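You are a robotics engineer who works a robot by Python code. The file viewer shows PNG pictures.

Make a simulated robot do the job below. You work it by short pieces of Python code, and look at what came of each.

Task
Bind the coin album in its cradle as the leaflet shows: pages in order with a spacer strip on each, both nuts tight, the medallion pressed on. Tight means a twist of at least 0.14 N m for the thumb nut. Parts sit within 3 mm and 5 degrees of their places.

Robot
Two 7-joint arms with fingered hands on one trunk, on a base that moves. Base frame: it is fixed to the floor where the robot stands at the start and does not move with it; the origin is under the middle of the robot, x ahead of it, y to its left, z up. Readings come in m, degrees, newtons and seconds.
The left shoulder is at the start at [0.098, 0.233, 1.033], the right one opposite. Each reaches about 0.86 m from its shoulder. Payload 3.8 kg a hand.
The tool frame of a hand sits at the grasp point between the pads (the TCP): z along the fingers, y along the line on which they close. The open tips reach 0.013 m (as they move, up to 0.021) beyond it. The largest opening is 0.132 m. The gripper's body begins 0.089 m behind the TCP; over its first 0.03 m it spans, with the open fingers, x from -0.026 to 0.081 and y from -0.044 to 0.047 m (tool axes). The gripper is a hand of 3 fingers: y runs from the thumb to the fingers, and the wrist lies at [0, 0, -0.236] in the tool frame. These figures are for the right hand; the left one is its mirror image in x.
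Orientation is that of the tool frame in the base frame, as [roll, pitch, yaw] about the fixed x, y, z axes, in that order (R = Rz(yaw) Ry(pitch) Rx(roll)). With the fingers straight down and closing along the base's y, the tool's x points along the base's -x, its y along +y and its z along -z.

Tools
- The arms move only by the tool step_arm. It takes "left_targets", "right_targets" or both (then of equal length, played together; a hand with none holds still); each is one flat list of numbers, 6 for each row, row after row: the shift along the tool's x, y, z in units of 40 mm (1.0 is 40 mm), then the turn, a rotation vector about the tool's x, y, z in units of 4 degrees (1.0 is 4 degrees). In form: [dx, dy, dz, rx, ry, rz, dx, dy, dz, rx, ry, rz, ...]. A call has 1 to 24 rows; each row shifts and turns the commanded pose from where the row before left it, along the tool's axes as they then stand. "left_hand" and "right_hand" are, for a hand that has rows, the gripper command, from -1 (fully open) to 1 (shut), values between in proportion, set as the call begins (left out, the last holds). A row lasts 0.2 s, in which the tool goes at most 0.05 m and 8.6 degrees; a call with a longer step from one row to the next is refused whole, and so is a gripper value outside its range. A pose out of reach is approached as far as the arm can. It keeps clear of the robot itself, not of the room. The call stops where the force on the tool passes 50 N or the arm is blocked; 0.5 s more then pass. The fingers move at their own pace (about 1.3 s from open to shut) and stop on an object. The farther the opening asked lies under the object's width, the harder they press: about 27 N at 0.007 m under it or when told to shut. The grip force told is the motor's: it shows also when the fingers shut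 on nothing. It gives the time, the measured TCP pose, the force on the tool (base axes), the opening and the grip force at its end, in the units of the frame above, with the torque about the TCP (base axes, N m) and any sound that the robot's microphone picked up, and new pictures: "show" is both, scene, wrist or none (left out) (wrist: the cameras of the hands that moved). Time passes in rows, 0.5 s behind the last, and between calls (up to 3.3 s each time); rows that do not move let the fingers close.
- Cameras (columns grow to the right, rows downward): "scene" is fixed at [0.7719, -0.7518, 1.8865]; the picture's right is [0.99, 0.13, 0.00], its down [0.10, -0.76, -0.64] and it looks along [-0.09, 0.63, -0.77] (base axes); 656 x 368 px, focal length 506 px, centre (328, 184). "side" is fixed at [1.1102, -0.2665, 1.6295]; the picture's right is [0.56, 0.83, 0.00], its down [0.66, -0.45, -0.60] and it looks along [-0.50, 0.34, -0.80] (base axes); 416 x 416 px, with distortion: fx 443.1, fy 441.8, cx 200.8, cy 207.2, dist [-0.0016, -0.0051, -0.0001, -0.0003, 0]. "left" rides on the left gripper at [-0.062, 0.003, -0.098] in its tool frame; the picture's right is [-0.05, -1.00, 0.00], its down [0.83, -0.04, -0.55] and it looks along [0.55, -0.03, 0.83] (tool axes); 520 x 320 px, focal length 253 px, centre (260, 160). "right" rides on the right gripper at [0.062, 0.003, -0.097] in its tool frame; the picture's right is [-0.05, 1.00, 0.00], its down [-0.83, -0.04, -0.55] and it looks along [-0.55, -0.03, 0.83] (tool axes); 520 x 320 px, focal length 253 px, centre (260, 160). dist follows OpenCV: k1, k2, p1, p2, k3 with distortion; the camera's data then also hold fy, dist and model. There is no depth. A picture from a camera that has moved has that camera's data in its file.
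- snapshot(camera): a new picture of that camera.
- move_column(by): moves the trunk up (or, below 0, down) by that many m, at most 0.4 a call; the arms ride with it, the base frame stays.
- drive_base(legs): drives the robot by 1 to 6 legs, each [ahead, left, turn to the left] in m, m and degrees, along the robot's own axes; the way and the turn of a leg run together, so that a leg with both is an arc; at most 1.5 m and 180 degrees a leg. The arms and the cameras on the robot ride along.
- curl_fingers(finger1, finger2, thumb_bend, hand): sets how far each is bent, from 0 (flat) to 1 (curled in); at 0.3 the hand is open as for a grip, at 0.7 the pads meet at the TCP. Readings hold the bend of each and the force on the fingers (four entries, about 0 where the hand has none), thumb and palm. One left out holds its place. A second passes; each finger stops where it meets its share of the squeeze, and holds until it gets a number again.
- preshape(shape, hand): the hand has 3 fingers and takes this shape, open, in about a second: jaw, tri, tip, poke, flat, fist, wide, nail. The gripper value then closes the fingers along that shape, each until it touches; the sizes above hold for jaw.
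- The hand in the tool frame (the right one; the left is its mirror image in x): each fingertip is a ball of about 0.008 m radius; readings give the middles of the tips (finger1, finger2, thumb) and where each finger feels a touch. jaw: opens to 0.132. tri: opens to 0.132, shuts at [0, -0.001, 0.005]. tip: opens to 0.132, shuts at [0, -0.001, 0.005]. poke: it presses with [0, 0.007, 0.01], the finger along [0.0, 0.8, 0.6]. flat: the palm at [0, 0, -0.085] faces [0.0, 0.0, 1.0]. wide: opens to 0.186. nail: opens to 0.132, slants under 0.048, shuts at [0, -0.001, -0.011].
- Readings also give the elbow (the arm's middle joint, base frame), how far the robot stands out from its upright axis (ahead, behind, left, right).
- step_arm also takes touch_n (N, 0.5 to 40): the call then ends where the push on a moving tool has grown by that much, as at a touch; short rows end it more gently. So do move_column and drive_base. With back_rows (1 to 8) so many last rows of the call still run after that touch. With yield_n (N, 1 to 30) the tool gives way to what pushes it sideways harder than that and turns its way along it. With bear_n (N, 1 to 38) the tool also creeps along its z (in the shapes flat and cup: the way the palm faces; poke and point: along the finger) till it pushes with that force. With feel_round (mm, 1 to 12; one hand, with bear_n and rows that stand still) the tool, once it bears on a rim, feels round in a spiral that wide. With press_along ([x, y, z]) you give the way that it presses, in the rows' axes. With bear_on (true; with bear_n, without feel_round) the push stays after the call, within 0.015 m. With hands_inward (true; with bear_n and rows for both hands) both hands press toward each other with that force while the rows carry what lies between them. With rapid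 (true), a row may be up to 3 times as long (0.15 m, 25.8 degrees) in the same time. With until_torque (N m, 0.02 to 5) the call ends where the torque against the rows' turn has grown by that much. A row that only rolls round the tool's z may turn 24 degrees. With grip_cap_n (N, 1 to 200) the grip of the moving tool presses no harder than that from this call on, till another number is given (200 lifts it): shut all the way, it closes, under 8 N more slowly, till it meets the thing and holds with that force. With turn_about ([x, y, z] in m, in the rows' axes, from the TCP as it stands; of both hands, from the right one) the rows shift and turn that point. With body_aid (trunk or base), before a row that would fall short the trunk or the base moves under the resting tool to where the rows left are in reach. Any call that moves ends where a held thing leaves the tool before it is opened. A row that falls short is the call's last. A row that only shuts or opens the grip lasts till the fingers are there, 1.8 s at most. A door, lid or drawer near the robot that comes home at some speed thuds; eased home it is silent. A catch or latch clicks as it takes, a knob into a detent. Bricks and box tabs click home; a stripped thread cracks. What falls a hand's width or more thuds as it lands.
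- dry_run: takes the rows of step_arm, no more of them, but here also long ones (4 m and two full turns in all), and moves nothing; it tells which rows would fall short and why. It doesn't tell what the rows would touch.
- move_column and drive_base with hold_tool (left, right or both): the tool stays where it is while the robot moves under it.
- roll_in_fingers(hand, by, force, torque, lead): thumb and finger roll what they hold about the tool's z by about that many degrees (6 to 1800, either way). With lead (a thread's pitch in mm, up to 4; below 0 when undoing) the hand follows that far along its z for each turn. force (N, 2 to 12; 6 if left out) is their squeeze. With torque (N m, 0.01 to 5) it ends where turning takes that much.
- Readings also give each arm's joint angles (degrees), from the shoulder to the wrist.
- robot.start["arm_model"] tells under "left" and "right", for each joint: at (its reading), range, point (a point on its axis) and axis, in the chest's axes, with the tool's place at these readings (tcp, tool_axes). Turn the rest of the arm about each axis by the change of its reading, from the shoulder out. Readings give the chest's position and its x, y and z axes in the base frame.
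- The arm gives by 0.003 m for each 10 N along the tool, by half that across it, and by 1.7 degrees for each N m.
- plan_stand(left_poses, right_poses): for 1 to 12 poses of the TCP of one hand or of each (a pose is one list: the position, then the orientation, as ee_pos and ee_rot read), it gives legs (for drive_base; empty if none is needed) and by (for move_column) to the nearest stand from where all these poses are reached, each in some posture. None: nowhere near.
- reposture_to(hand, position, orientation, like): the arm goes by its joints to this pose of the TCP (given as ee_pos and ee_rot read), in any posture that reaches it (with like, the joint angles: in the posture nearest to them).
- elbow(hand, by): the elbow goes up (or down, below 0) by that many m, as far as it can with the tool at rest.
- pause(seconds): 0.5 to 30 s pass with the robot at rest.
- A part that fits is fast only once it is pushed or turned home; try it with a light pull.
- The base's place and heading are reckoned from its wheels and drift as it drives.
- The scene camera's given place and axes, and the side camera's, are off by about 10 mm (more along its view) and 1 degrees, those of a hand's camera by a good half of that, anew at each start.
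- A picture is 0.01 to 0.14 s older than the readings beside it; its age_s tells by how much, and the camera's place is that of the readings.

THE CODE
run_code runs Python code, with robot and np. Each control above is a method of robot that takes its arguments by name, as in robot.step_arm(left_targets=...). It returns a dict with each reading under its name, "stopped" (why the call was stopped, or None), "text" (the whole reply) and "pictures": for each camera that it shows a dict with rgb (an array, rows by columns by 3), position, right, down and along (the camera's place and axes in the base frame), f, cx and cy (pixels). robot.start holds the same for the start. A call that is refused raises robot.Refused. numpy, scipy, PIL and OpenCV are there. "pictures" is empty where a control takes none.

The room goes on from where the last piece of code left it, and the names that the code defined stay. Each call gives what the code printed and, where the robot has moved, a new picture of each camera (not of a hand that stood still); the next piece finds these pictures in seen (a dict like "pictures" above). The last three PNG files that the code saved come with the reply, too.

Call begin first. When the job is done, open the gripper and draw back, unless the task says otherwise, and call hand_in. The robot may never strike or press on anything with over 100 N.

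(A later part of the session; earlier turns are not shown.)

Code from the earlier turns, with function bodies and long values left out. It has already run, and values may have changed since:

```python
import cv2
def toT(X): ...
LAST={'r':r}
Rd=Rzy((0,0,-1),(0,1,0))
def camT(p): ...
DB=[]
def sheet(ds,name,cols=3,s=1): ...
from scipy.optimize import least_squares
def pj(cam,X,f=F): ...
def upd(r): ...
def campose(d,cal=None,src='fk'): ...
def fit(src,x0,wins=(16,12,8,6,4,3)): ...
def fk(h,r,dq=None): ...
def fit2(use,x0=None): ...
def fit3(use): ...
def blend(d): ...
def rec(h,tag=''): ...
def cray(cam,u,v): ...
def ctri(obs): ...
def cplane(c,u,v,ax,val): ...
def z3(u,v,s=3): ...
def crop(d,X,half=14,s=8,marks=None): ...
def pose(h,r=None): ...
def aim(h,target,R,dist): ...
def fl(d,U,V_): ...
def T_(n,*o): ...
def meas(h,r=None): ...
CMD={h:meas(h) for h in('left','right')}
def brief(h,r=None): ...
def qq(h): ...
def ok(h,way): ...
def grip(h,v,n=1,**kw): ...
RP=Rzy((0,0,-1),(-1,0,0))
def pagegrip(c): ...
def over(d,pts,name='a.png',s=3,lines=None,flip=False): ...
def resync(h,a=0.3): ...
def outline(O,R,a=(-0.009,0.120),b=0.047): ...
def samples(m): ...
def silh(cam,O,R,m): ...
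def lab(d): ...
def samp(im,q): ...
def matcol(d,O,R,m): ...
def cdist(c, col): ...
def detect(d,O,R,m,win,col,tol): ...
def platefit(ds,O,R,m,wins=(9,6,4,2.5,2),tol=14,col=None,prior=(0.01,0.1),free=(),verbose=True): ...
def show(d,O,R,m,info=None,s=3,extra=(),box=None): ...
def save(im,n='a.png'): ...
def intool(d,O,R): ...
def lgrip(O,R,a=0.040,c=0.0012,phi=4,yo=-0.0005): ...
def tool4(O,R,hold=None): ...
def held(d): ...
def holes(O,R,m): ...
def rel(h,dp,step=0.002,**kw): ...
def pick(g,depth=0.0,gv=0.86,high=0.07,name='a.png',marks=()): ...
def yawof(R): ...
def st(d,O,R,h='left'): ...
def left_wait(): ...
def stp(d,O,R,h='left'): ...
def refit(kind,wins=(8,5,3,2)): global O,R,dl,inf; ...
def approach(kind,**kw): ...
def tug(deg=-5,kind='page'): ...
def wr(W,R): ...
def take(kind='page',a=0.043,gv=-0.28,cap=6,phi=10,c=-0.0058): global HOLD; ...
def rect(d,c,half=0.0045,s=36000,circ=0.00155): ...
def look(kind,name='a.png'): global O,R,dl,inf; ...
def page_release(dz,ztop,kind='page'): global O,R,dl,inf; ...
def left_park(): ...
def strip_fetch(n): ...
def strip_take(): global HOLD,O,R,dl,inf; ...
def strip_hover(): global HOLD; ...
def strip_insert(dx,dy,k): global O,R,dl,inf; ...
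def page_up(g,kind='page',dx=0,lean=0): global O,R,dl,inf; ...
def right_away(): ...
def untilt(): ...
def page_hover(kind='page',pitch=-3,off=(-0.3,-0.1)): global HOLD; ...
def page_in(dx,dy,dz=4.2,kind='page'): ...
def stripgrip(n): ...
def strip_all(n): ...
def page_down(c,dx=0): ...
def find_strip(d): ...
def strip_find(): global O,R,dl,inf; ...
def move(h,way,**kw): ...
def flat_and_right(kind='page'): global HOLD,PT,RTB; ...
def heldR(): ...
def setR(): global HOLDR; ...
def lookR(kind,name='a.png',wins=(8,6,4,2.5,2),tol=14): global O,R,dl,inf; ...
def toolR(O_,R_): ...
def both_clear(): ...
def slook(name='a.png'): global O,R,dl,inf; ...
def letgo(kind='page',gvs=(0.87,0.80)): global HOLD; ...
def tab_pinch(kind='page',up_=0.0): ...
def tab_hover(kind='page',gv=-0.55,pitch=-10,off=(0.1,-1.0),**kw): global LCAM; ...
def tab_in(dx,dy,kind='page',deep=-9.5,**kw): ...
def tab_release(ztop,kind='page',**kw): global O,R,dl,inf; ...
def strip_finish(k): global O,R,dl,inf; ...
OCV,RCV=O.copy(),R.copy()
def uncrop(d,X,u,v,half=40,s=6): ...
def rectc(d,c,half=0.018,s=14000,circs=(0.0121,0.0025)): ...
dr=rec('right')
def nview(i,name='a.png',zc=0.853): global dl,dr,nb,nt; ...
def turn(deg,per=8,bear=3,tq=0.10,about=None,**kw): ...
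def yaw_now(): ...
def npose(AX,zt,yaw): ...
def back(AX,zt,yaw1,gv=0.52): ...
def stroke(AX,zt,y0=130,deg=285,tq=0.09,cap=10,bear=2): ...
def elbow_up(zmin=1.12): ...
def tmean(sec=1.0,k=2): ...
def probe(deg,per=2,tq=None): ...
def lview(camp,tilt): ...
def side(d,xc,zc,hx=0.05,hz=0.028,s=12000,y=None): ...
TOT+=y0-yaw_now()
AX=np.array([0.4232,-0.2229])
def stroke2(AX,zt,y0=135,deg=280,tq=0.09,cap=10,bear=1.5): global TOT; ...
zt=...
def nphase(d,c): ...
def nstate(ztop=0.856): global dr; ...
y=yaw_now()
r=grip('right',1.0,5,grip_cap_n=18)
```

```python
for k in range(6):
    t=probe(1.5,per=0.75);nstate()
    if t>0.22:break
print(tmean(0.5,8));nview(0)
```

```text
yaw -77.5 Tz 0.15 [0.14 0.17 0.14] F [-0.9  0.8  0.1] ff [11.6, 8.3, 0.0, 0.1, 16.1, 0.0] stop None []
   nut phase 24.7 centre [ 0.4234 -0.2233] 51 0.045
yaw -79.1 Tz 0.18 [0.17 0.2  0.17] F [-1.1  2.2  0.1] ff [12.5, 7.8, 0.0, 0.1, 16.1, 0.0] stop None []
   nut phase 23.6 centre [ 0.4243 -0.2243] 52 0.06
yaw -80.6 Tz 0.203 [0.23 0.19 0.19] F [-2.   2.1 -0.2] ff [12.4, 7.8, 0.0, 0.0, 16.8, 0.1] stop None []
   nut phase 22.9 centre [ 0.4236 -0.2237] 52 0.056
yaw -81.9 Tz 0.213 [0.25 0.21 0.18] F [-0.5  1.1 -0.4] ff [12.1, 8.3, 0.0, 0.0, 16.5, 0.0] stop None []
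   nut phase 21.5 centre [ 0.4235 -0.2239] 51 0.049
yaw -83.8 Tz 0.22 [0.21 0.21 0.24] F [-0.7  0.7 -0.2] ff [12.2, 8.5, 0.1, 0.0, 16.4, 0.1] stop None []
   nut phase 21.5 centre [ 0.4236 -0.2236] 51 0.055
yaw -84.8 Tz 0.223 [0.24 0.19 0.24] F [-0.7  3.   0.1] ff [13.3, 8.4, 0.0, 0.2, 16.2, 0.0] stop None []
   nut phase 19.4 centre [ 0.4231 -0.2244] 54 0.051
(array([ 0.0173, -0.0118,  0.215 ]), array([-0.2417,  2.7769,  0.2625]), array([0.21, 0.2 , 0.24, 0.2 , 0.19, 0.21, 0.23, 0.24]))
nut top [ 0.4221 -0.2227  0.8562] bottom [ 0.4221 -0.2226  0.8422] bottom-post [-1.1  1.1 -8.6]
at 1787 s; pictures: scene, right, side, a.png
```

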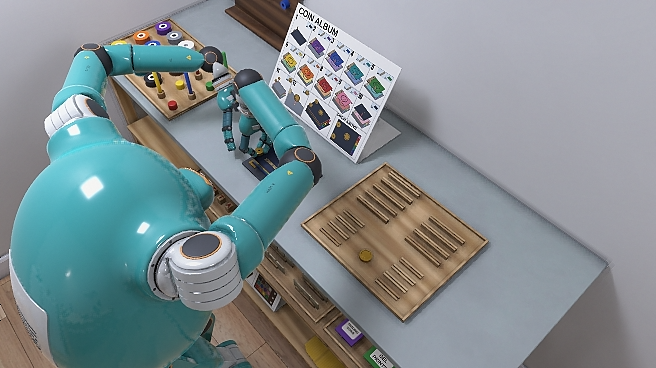

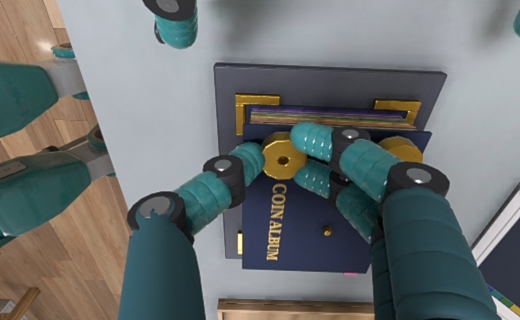

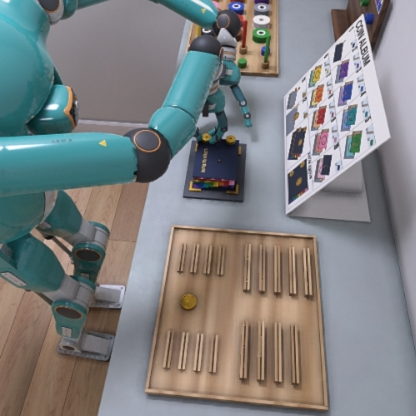

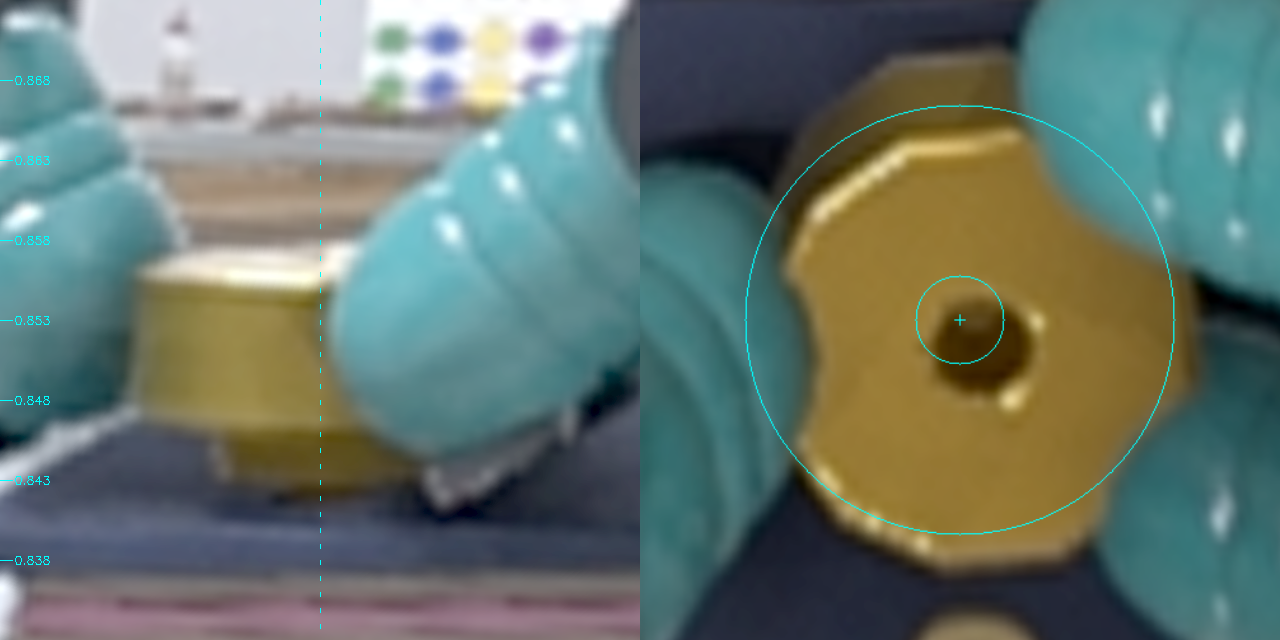

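```python
grip('right',0.52,3);print('free',tmean(0.5,3));nstate()
P,Rt=CMD['right'];move('right',[(P+[0,0,0.035],Rt)],step=0.01,quiet=True)
AX=np.array([0.4826,-0.2232]);Q0=-20
move('right',[npose(AX,0.89,-20)],quiet=True,astep=6);move('right',[npose(AX,0.872,-20)],step=0.005,quiet=True,sync=0.6,hold=2)
dr=rec('right');ph,c,n,e=nphase(dr,np.r_[AX,0.856]);print(ph,c,n,e)
if np.linalg.norm(c-AX)<0.003 and n>40:
    AX=c;r=move('right',[npose(AX,0.8556,-20)],step=0.003,touch_n=3,sync=0,hold=2);nstate()
    r=grip('right',1.0,5,grip_cap_n=18);print(r['right_finger forces'],tmean(0.5,3));nstate()
    for k in range(16):
        t=probe(1.5,per=0.75);nstate()
        if t>0.205:
            tt=tmean(0.5,5)[0][2];print(tt)
            if tt>0.205:break
    print(tmean(0.5,6));nview(1)
```

```text
free (array([-0.0157, -0.0124,  0.0133]), array([-0.0859,  0.6979, -0.5333]), array([0.  , 0.01, 0.03]))
   nut phase 21.0 centre [ 0.4229 -0.2238] 99 0.055
1.21039868256049 [ 0.4839 -0.2234] 99 0.039739808768659256
right p [ 0.4829 -0.226   0.8584] z [-0.     0.003 -1.   ] y [0.344 0.939 0.003] F [ 0.1 -0.2  0.1] T [-0.01  0.02  0.02] w 0.0319 g 0.3 stop None
   nut phase 1.4 centre [ 0.4839 -0.224 ] 99 0.051
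[7.9, 8.8, 0.1, 0.0, 16.0, 0.0] (array([ 0.0119, -0.0203, -0.06  ]), array([-0.0085, -0.9006, -0.1   ]), array([-0.05, -0.07, -0.06]))
   nut phase 2.9 centre [ 0.484 -0.223] 52 0.029
yaw -21.3 Tz -0.05 [-0.02 -0.04 -0.09] F [-0.5 -0.5 -0.2] ff [8.5, 8.5, 0.0, 0.0, 15.3, 0.0] stop None []
   nut phase 3.1 centre [ 0.4839 -0.2233] 53 0.045
yaw -22.7 Tz -0.023 [-0.01 -0.03 -0.03] F [-0.5  0.6  1.2] ff [6.8, 6.5, 0.0, 0.1, 10.8, 0.1] stop None []
   nut phase 2.7 centre [ 0.4835 -0.2234] 54 0.027
yaw -24.4 Tz -0.003 [-0.01  0.03 -0.03] F [-0.6 -0.1  0.1] ff [7.1, 6.0, 0.0, 0.1, 10.3, 0.0] stop None []
   nut phase 2.8 centre [ 0.4833 -0.2233] 53 0.036
yaw -25.7 Tz 0.01 [0.02 0.01 0.  ] F [-0.6  0.5  2.1] ff [9.9, 8.6, 0.0, 0.1, 14.5, 0.0] stop None []
   nut phase 1.7 centre [ 0.4833 -0.2238] 53 0.035
yaw -27.2 Tz 0.05 [0.05 0.05 0.05] F [-0.3  0.3  0.1] ff [8.1, 6.6, 0.0, 0.0, 11.0, 0.1] stop None []
   nut phase 2.5 centre [ 0.4837 -0.2239] 53 0.035
yaw -28.9 Tz 0.06 [0.09 0.03 0.06] F [-0.8  0.3 -0.1] ff [10.1, 8.7, 0.1, 0.0, 15.1, 0.0] stop None []
   nut phase 1.0 centre [ 0.4837 -0.2238] 51 0.039
yaw -30.1 Tz 0.057 [0.06 0.05 0.06] F [-0.5 -0.1 -0.1] ff [10.5, 8.7, 0.1, 0.0, 15.6, 0.1] stop None []
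   nut phase 0.7 centre [ 0.484  -0.2233] 52 0.039
yaw -31.6 Tz 0.13 [0.14 0.13 0.12] F [-0.9  0.7 -0.2] ff [10.8, 8.7, 0.0, 0.1, 15.2, 0.1] stop None []
   nut phase 0.8 centre [ 0.4841 -0.2237] 51 0.027
yaw -33.1 Tz 0.097 [0.08 0.1  0.11] F [-0.9  0.   0.5] ff [11.0, 8.7, 0.0, 0.1, 15.3, 0.0] stop None []
   nut phase 0.6 centre [ 0.4847 -0.2238] 51 0.036
yaw -34.7 Tz 0.127 [0.1  0.13 0.15] F [-1.   0.2  0.3] ff [11.2, 9.0, 0.0, 0.0, 15.8, 0.0] stop None []
   nut phase 0.6 centre [ 0.4851 -0.2234] 53 0.028
yaw -36.1 Tz 0.147 [0.15 0.15 0.14] F [-2.2  1.8 -0.1] ff [12.0, 8.6, 0.1, 0.0, 15.4, 0.1] stop None []
   nut phase 0.6 centre [ 0.4843 -0.2234] 54 0.023
yaw -37.6 Tz 0.163 [0.19 0.15 0.15] F [-2.7 -1.2 -0. ] ff [11.6, 8.4, 0.0, 0.0, 17.0, 0.0] stop None []
   nut phase 0.6 centre [ 0.4847 -0.2233] 51 0.026
yaw -38.9 Tz 0.16 [0.18 0.19 0.11] F [-1.7 -0.   0.6] ff [11.8, 8.7, 0.0, 0.0, 16.2, 0.1] stop None []
   nut phase 0.7 centre [ 0.4842 -0.2231] 54 0.029
yaw -40.7 Tz 0.187 [0.19 0.19 0.18] F [-2.7 -1.1 -0.3] ff [12.2, 8.6, 0.0, 0.0, 17.7, 0.0] stop None []
   nut phase 0.9 centre [ 0.4839 -0.2238] 54 0.032
yaw -42.2 Tz 0.2 [0.21 0.2  0.19] F [-4.3 -0.9  0.2] ff [12.5, 8.2, 0.0, 0.0, 18.1, 0.1] stop None []
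   nut phase 0.4 centre [ 0.4843 -0.2239] 54 0.035
yaw -43.2 Tz 0.217 [0.23 0.19 0.23] F [-3.8 -1.3  0.3] ff [12.0, 8.4, 0.0, 0.0, 18.0, 0.0] stop None []
   nut phase 29.5 centre [ 0.4845 -0.2234] 54 0.038
0.20800000000000002
(array([0.0258, 0.0077, 0.2133]), array([-3.7571, -1.004 ,  0.2   ]), array([0.21, 0.24, 0.2 , 0.23, 0.2 , 0.2 ]))
nut top [ 0.4831 -0.2232  0.8554] bottom [ 0.4831 -0.2232  0.8414] bottom-post [ 0.5  0.6 -9.4]
at 1841 s; pictures: scene, right, side, a.png
```

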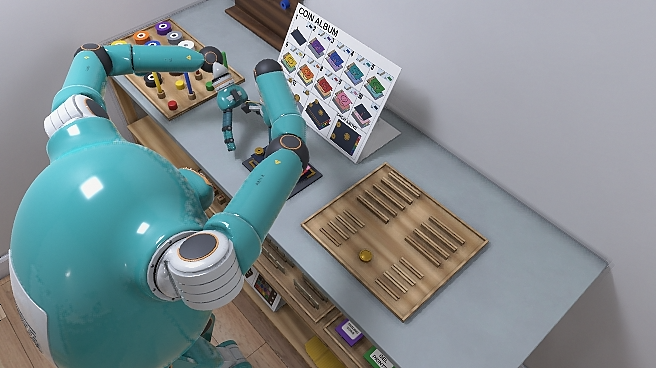

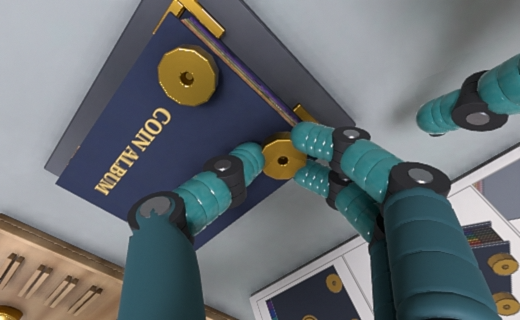

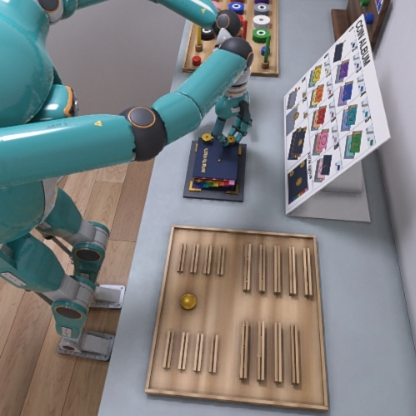

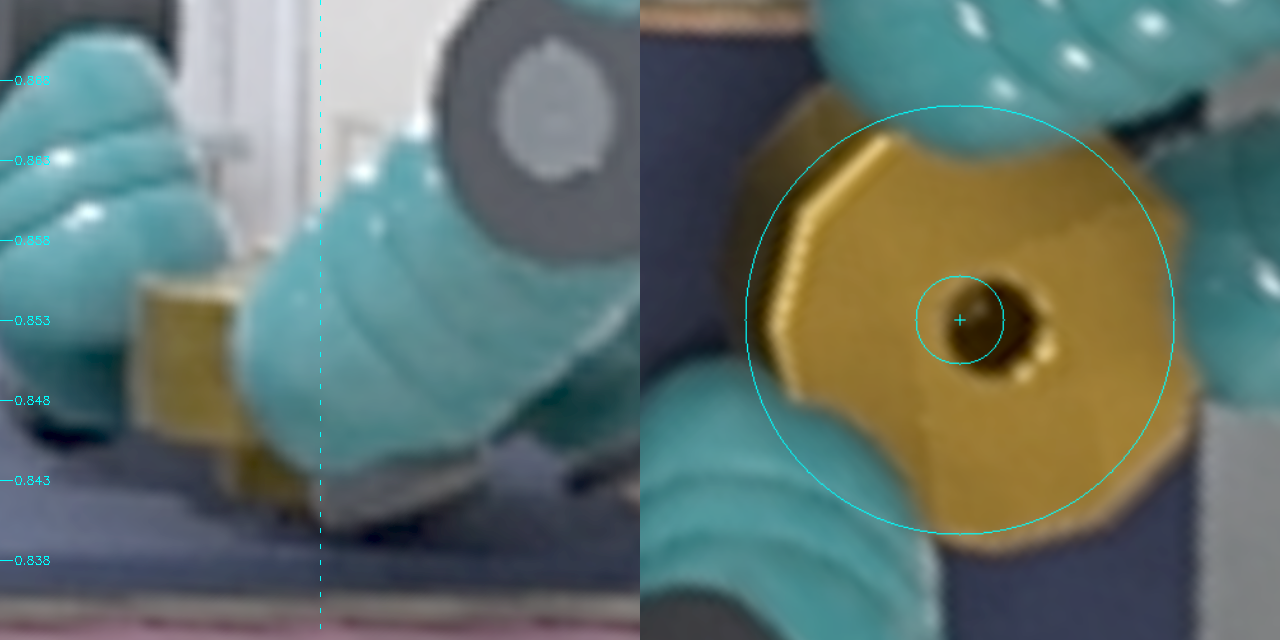

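```python
grip('right',0.52,3);print('free',tmean(0.5,2));nstate()
P,Rt=CMD['right'];move('right',[(P+[0,0,0.04],Rt),((0.47,-0.34,0.93),Rd)],step=0.012,quiet=True)
MD=np.array([0.4280,-0.6475,0.8158])
NH=np.array([0,0.0018,0.0035])
w=[((0.44,-0.60,0.90),RP),(MD+[0,0,0.04],RP)];print(ok('right',w))
move('right',w,grip=0.36,quiet=True)
move('right',[npose(MD[:2],MD[2]+0.02,90)],step=0.005,quiet=True,sync=0.6,hold=2);d1=rec('right');qq('right');print(d1['r']['right_fingertips'])
save(np.hstack([rectc(d1,MD,half=0.03,s=10000,circs=(0.016,0.0125)),rectc(d1,np.r_[MD[:2],0.805],half=0.03,s=10000,circs=(0.016,0.0125))]))
```

```text
free (array([ 0.0101, -0.0047,  0.    ]), array([ 0.1071, -0.6173, -0.1   ]), array([-0.01,  0.01]))
   nut phase 0.4 centre [ 0.4844 -0.2238] 99 0.044
(True, 'every row is in reach')
    q [73.2, 71.1, -62.9, 113.1, 81.6, -83.0, -121.9] elbow [ 0.25  -0.884  1.117]
[[0.0124, 0.029, 0.0059], [-0.0122, 0.0289, 0.0061], [-0.0003, -0.0297, 0.0036]]
at 1852 s; pictures: scene, right, side, a.png
```

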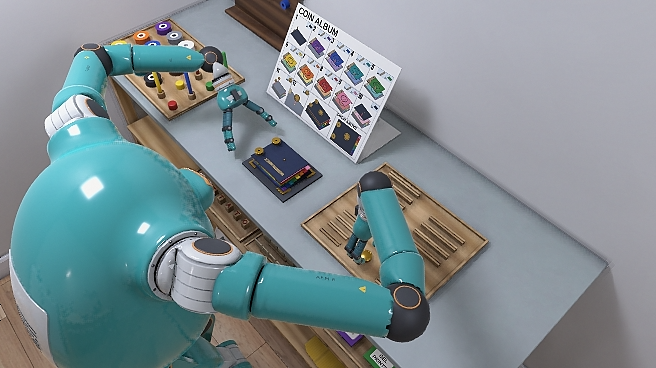

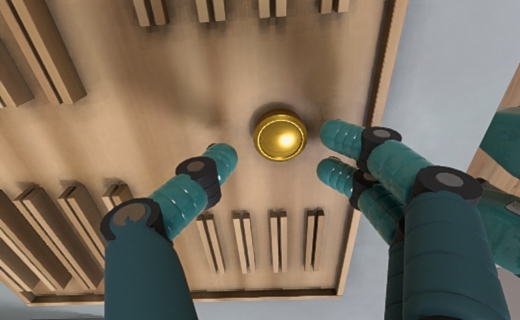

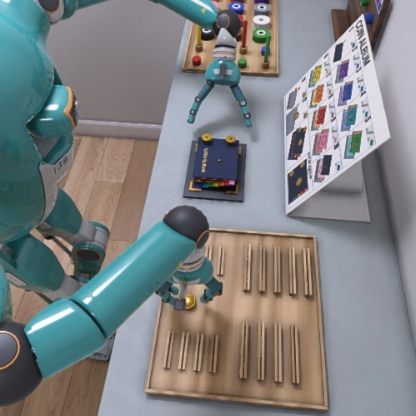

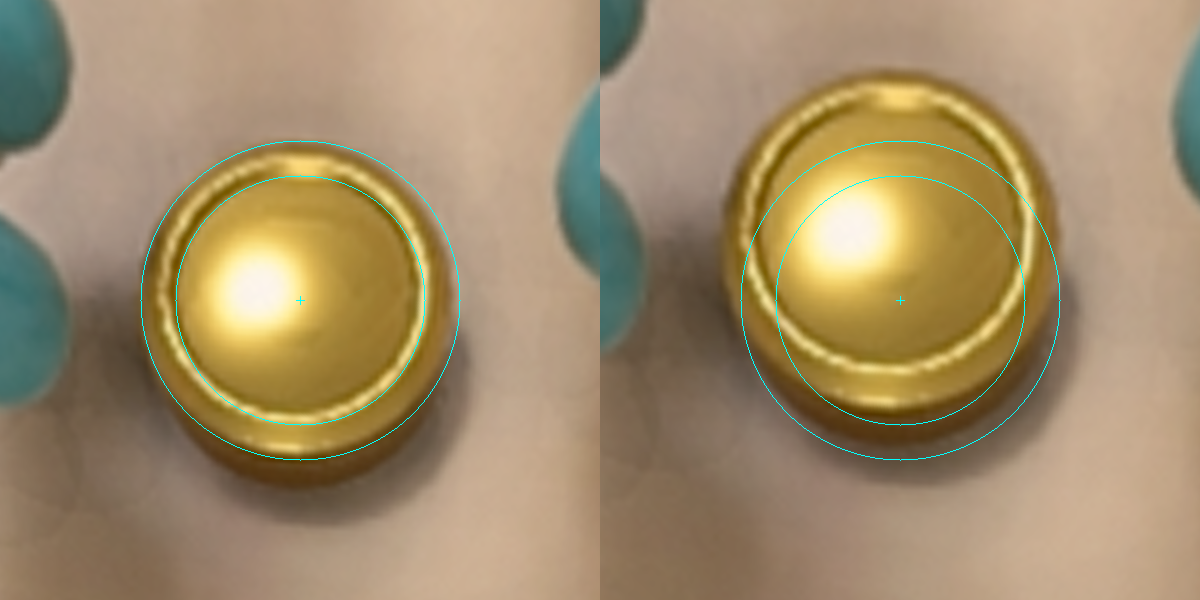

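```python
P,Rt=CMD['right'];dp=np.r_[MD[:2]+[-0.0003,0.0003],0]-np.r_[(d1['Pb']+d1['Rb']@NH)[:2],0]
move('right',[(np.r_[(P+dp)[:2],0.823],Rt)],step=0.004,touch_n=2.5,sync=0,quiet=True)
r=rel('right',(0,0,-6),step=0.0008,touch_n=2);print(r['right_finger forces'],r.get('right_touch'))
r=rel('right',(0,0,0.6),step=0.001)
r=grip('right',1.0,5,grip_cap_n=8);brief('right');print(r['right_fingertips'],r['right_finger forces'],r.get('right_touch'))
d1=rec('right')
r=rel('right',(0,0,6),step=0.002,hold=3);print(r['right_fingertips'],r['right_finger forces'],r.get('right_touch'))
d2=rec('right');sheet([rectc(d,d['Pb']+d['Rb']@NH,half=0.024,s=11000,circs=(0.0153,0.0125)) for d in(d1,d2)],'a.png',2)
```

```text
right p [ 0.4293 -0.647   0.8204] z [-0.004  0.001 -1.   ] y [-1.    -0.     0.004] F [ 0.1 -0.1 -0.2] T [0.03 0.05 0.  ] w 0.0418 g 0.0 stop stopped in row 7 (right hand): the force on the tool changed by as much as was asked; the commanded pose now lies on the row's line, as far along as the tool got
[0.0, 0.4, 0.1, 0.0, 0.0, 0.0] None
right p [ 0.4293 -0.647   0.8205] z [-0.004  0.001 -1.   ] y [-1.    -0.     0.004] F [0.6 0.7 0.3] T [-0.    0.04 -0.02] w 0.0418 g 0.0 stop None
right p [ 0.4293 -0.6472  0.8207] z [-0.004 -0.    -1.   ] y [-1.    -0.     0.004] F [0.3 1.  0.3] T [ 0.   -0.04  0.01] w 0.0247 g 5.9 stop None
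[[0.0122, 0.0214, 0.0053], [-0.0119, 0.0203, 0.0049], [0.0013, -0.021, 0.0037]] [2.8, 2.6, 0.0, 0.0, 4.9, 0.0] [[0.0084, 0.0159, 0.0069], [-0.0081, 0.0144, 0.0059], [0.0, -0.0144, 0.0062]]
right p [ 0.4303 -0.6473  0.8281] z [-0.003  0.001 -1.   ] y [-1.    -0.001  0.003] F [-1.2  0.1  0.3] T [-0.01 -0.01 -0.03] w 0.0246 g 7.8 stop None
[[0.0115, 0.0196, 0.0048], [-0.0119, 0.0203, 0.0049], [0.0013, -0.021, 0.0037]] [3.9, 3.5, 0.1, 0.0, 6.4, 0.0] [[0.008, 0.0162, 0.0059], [-0.0081, 0.0155, 0.0049], [0.0003, -0.0137, 0.006]]
at 1859 s; pictures: scene, right, side, a.png
```

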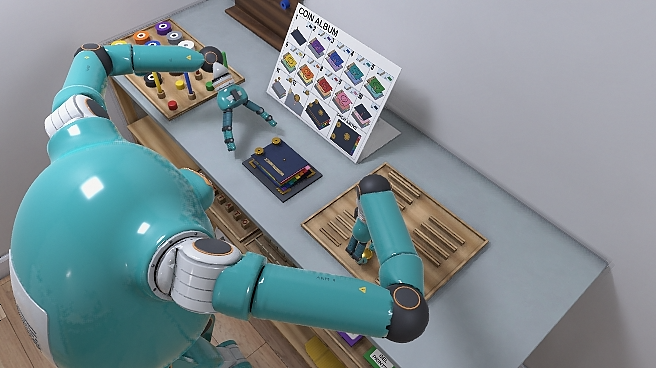

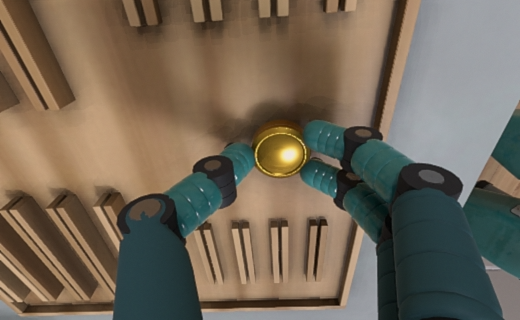

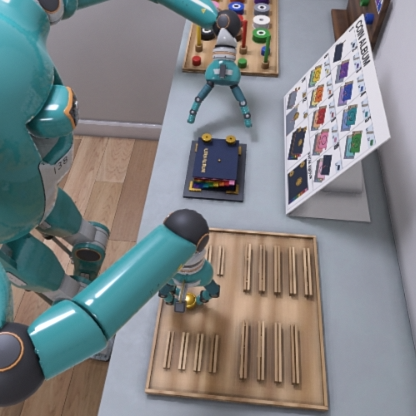

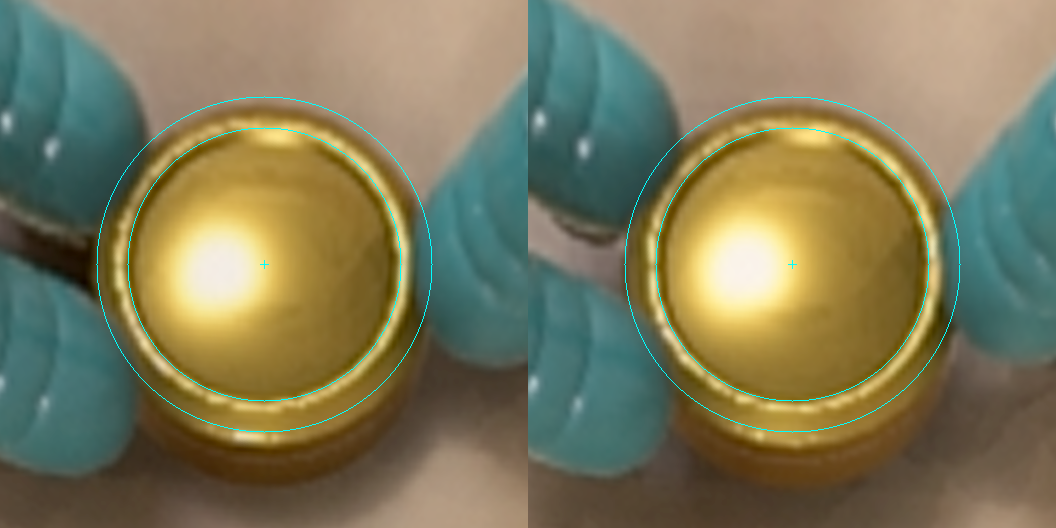

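```python
upd(robot.pause(seconds=1.5));r=LAST['r'];print(r['right_fingertips'],r['right_finger forces'],r.get('right_touch'))
NH=np.array([-0.0003,0.0017,0.0047]);ST=OCV+RCV@[0.0652,0.0076,0.0055];print(ST)
if r['right_finger forces'][4]>5 and r['right_width']>0.022:
    move('right',[npose(MD[:2],0.86,90),npose([0.44,-0.50],0.885,45),npose([ST[0],-0.36],0.90,0),npose(ST[:2],0.905,0)],step=0.015,astep=5,quiet=True)
    move('right',[npose(ST[:2],0.897,0)],step=0.004,sync=0.6,hold=2);qq('right');r=LAST['r'];print(r['right_finger forces'],r.get('right_touch'))
    dr=rec('right');dl=rec('left');nt=dr['Pb']+dr['Rb']@NH;print(nt)
    save(np.hstack([rectc(dr,nt,half=0.024,s=11000,circs=(0.0153,0.0125)),rectc(dr,ST,half=0.012,s=22000,circs=(0.002,))]))
    save(side(dl,ST[0],0.865,hx=0.04,hz=0.03,y=ST[1]),'b.png')
```

```text
[[0.0115, 0.0196, 0.0048], [-0.0119, 0.0203, 0.0049], [0.0013, -0.021, 0.0037]] [3.8, 3.5, 0.1, 0.1, 6.4, 0.1] [[0.0079, 0.0157, 0.0054], [-0.008, 0.0152, 0.0053], [0.0003, -0.0139, 0.006]]
[ 0.4596 -0.2883  0.8452]
right p [ 0.4609 -0.2901  0.9019] z [-0.003 -0.001 -1.   ] y [ 0.     1.    -0.001] F [ 0.5 -0.3 -0.1] T [-0.03  0.    0.01] w 0.0242 g 7.6 stop None
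    q [98.2, 13.7, -63.4, 72.9, 77.6, -97.1, -13.2] elbow [ 0.366 -0.57   1.107]
[3.7, 3.4, 0.0, 0.1, 5.7, 0.0] [[0.0089, 0.0157, 0.0063], [-0.0078, 0.0147, 0.0054], [0.0, -0.0154, 0.007]]
[ 0.4608 -0.2885  0.8974]
at 1867 s; pictures: scene, right, side, a.png, b.png
```

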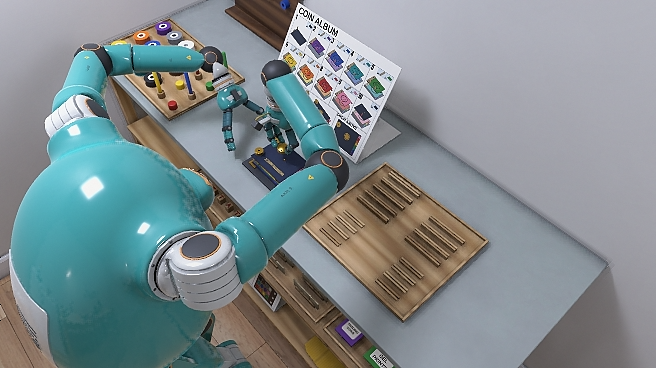

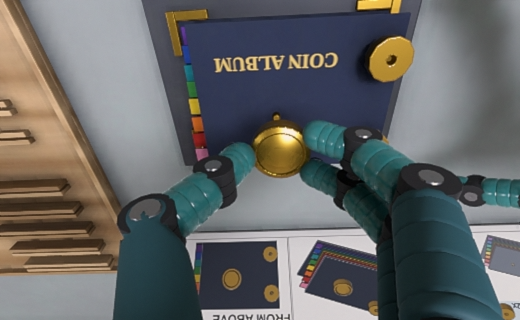

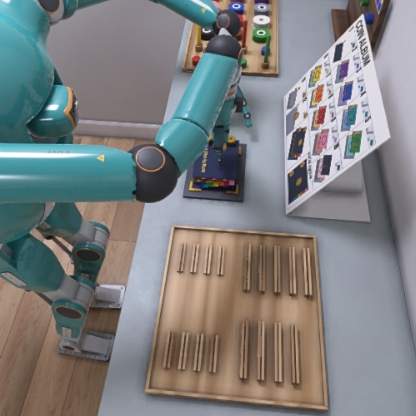

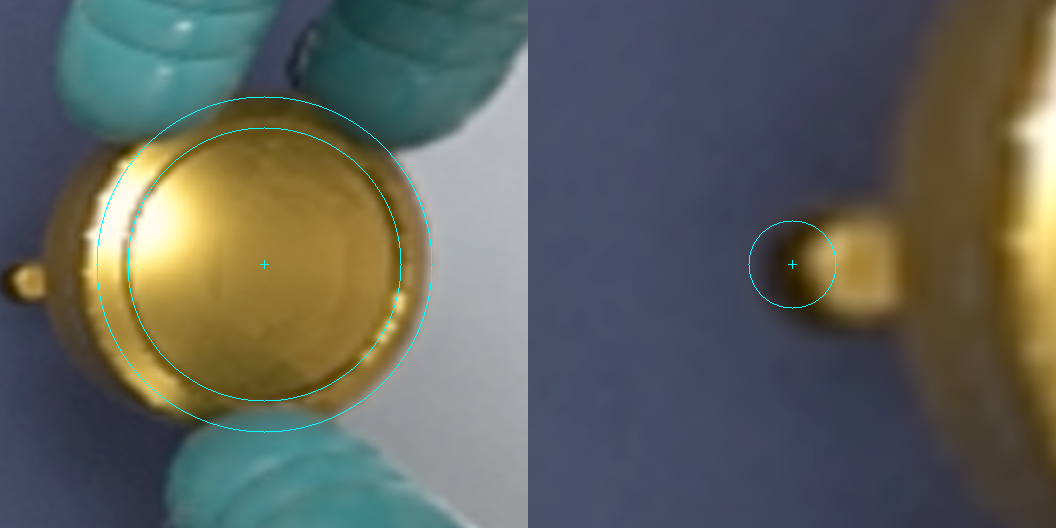

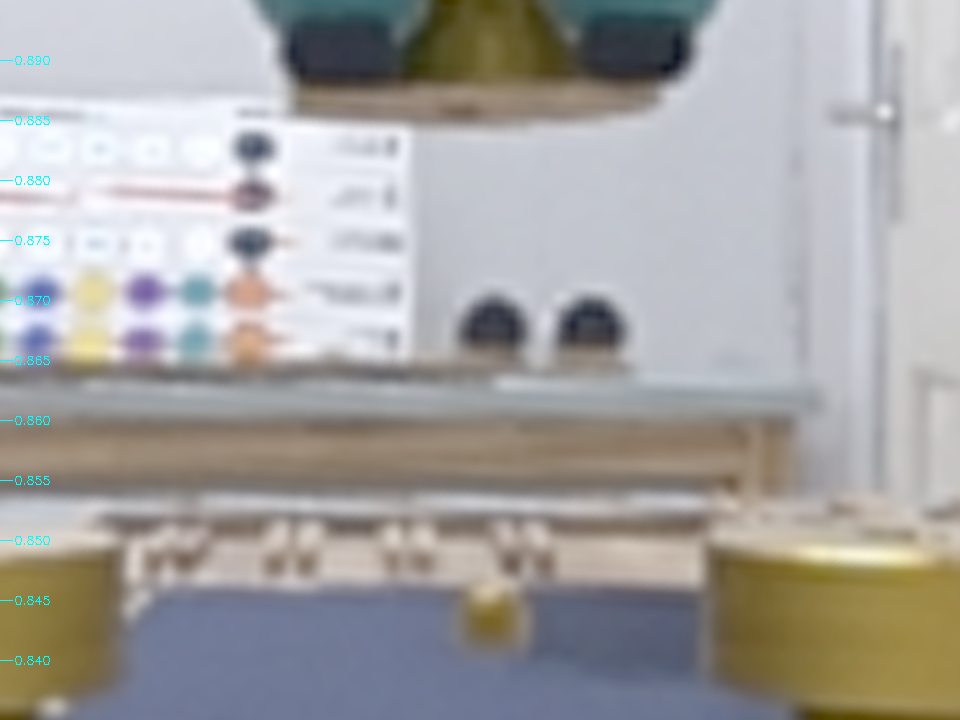

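```python
def mview(name='b.png',zc=0.852):
    global dr,dl,nt
    dr=rec('right');dl=rec('left');nt=dr['Pb']+dr['Rb']@NH
    ph,c,n,e=nphase(dr,np.array([0.4232,-0.2235,0.856]));print('med top',nt,'near nut',c,n,'ff',dr['r']['right_finger forces'])
    a=side(dl,0.4607,zc,hx=0.026,hz=0.018,s=16000,y=ST[1])
    for y in range(0,a.shape[0],16):cv2.line(a,(a.shape[1]//2,y),(a.shape[1]//2,y+4),(0,255,255),1)
    save(np.hstack([a,rectc(dr,nt,half=0.024,s=12000,circs=(0.0153,0.0125))]),name)
mview(None or 'c.png',0.865)
rel('right',(0.9,0,-27),step=0.005,quiet=True);rel('right',(0,0,-10),step=0.002,touch_n=2.5,hold=2);mview()
```

```text
med top [ 0.4608 -0.2885  0.8974] near nut [ 0.4257 -0.2225] 98 ff [3.7, 3.4, 0.0, 0.1, 5.7, 0.0]
right p [ 0.4613 -0.2893  0.8654] z [-0.002 -0.001 -1.   ] y [ 0.002  1.    -0.001] F [-0.   0.2  0.1] T [-0.01 -0.01  0.03] w 0.0242 g 7.9 stop None
med top [ 0.4616 -0.2877  0.8606] near nut [ 0.4257 -0.2219] 98 ff [3.8, 3.3, 0.0, 0.0, 5.6, 0.0]
at 1871 s; pictures: scene, right, side, c.png, b.png
```

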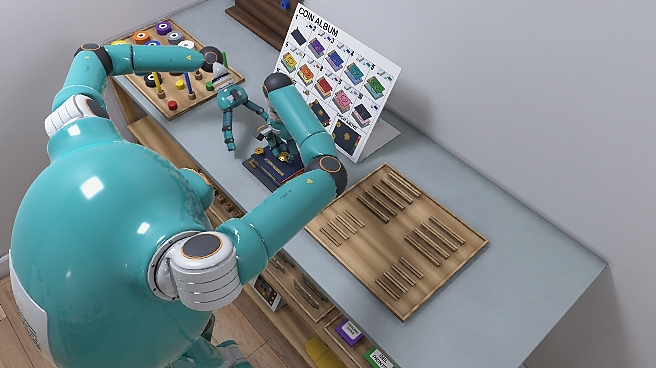

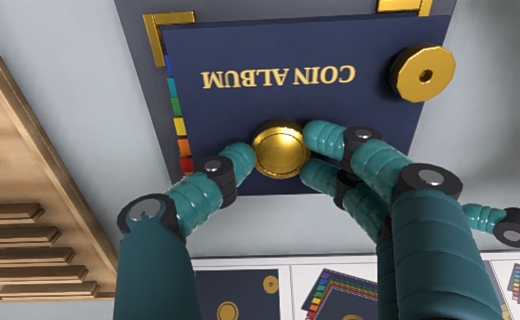

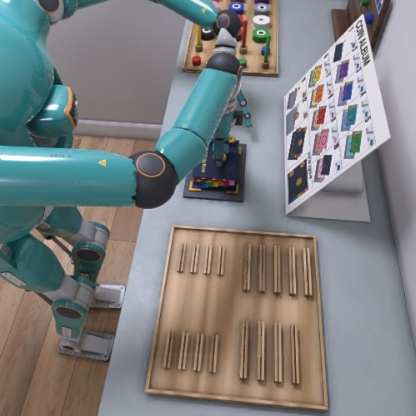

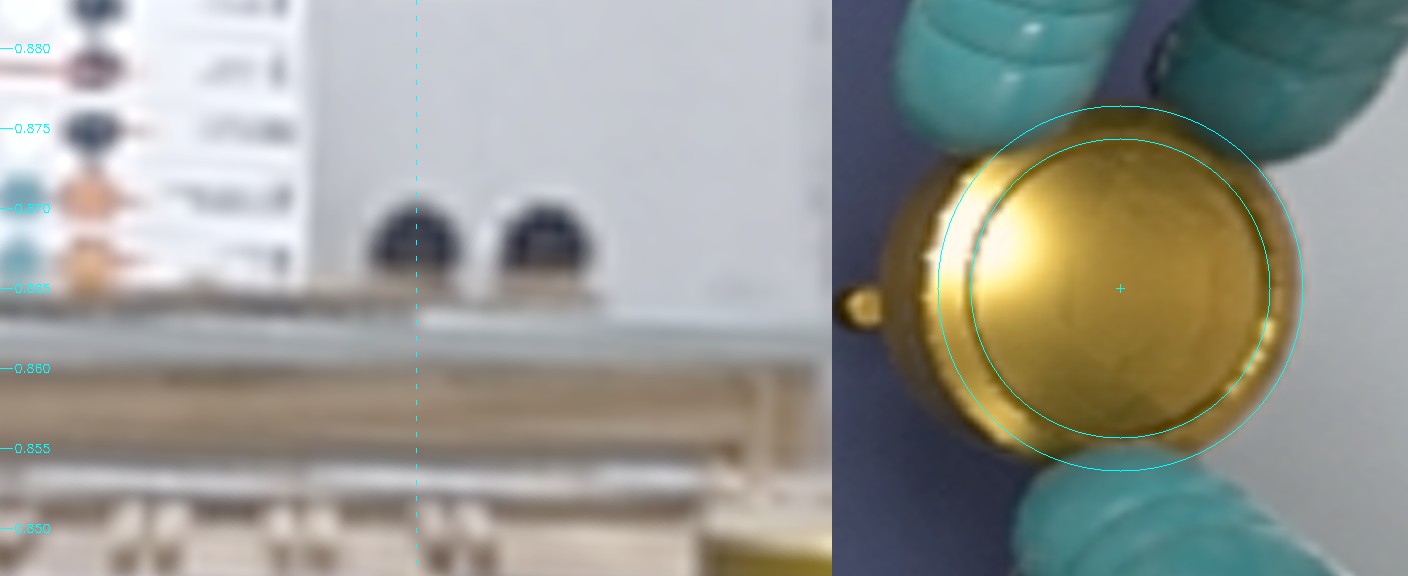

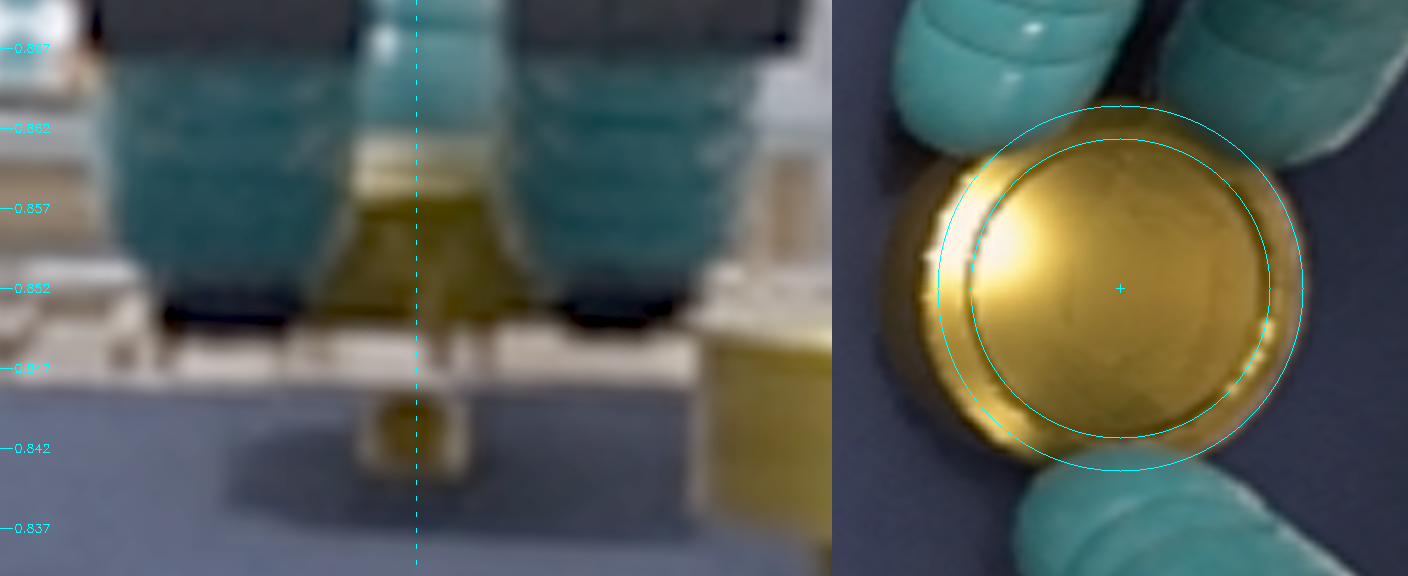

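```python
r=rel('right',(0,0,-11),step=0.001,touch_n=3);mview()
```

```text
right p [ 0.4609 -0.29    0.8564] z [-0.003 -0.003 -1.   ] y [ 0.002  1.    -0.003] F [ 0.1 -0.9 -0.3] T [-0.02  0.01  0.03] w 0.0241 g 8.4 stop stopped in row 12 (right hand): the force on the tool changed by as much as was asked; the commanded pose now lies on the row's line, as far along as the tool got
   !! heard: snap
med top [ 0.4611 -0.2885  0.8519] near nut [ 0.425  -0.2227] 98 ff [4.5, 3.4, 0.0, 0.1, 7.8, 0.0]
at 1874 s; pictures: scene, right, side, b.png
```

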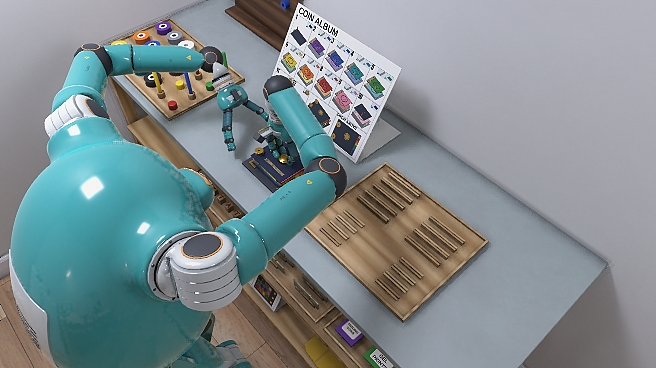

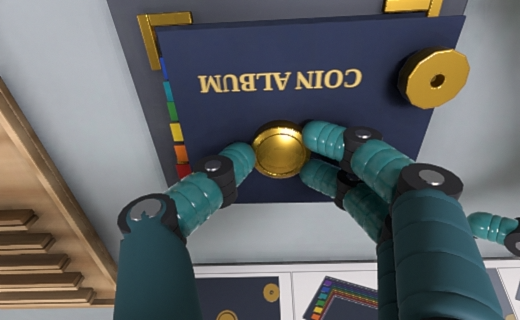

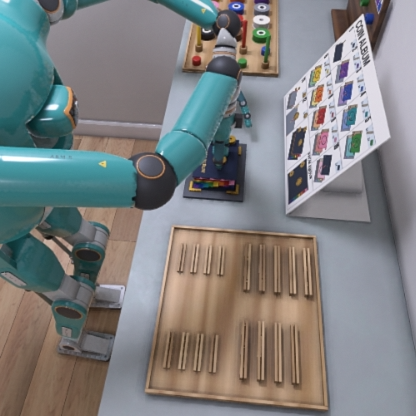

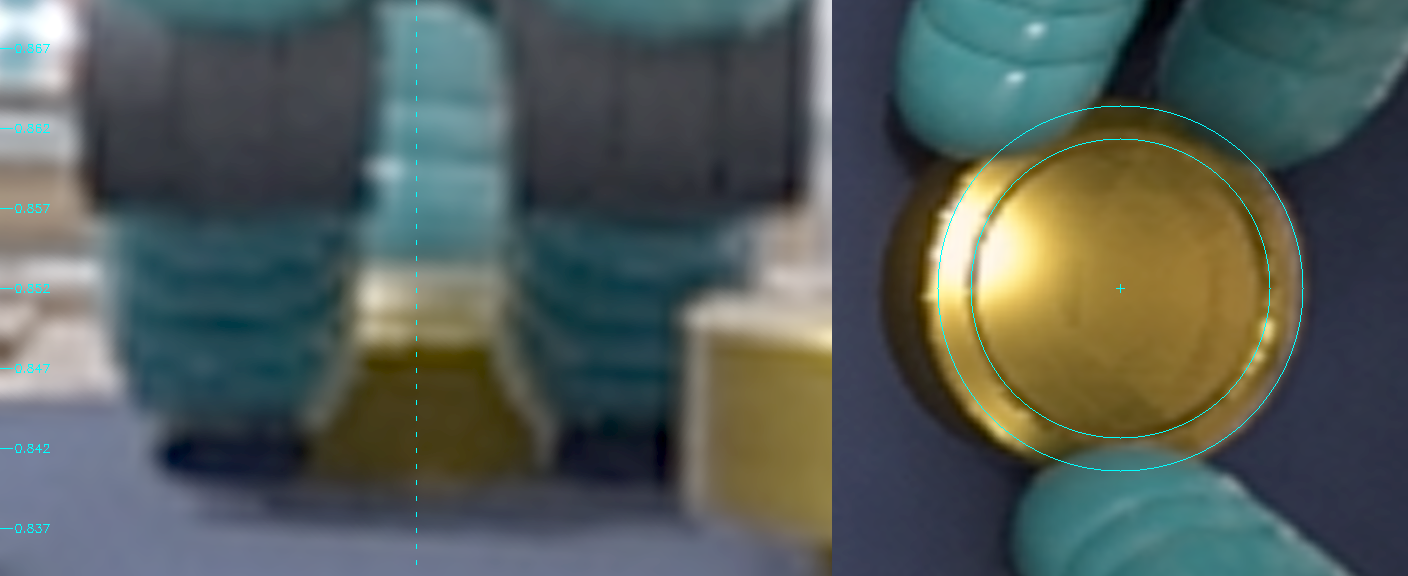

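```python
r=upd(robot.step_arm(right_targets=[0]*6*8,bear_n=8));brief('right');CMD['right']=meas('right');print(r['right_finger forces'],r.get('right_touch'));mview('a.png')
r=rel('right',(0,0,5.0),step=0.001,touch_n=14,hold=3);mview('b.png');print(r.get('right_touch'))
save(np.vstack([side(DB[-3],0.455,0.845,hx=0.075,hz=0.018,s=9000,y=ST[1]),side(dl,0.455,0.845,hx=0.075,hz=0.018,s=9000,y=ST[1])]),'c.png')
```

```text
right p [ 0.4611 -0.2893  0.855 ] z [-0.    -0.001 -1.   ] y [ 0.001  1.    -0.001] F [ 0.6 -0.4  8.4] T [-0.13 -0.01  0.  ] w 0.0247 g 7.6 stop None
[5.4, 5.3, 0.0, 0.0, 12.2, 0.0] [[0.0085, 0.0151, 0.0052], [-0.0084, 0.0152, 0.0073], [0.0, -0.0158, 0.0068]]
med top [ 0.4616 -0.2878  0.8504] near nut [ 0.4253 -0.2221] 98 ff [5.4, 5.3, 0.0, 0.0, 12.2, 0.0]
right p [ 0.4614 -0.2902  0.8576] z [-0.002 -0.002 -1.   ] y [ 0.002  1.    -0.002] F [ 0.7  0.1 -0.2] T [-0.05 -0.02 -0.02] w 0.0242 g 7.8 stop None
med top [ 0.4617 -0.2888  0.8527] near nut [ 0.4263 -0.222 ] 99 ff [4.0, 3.9, 0.0, 0.0, 6.9, 0.0]
[[0.0086, 0.0146, 0.0059], [-0.0079, 0.0153, 0.0056], [-0.0002, -0.0137, 0.0069]]
at 1878 s; pictures: scene, side, a.png, b.png, c.png
```

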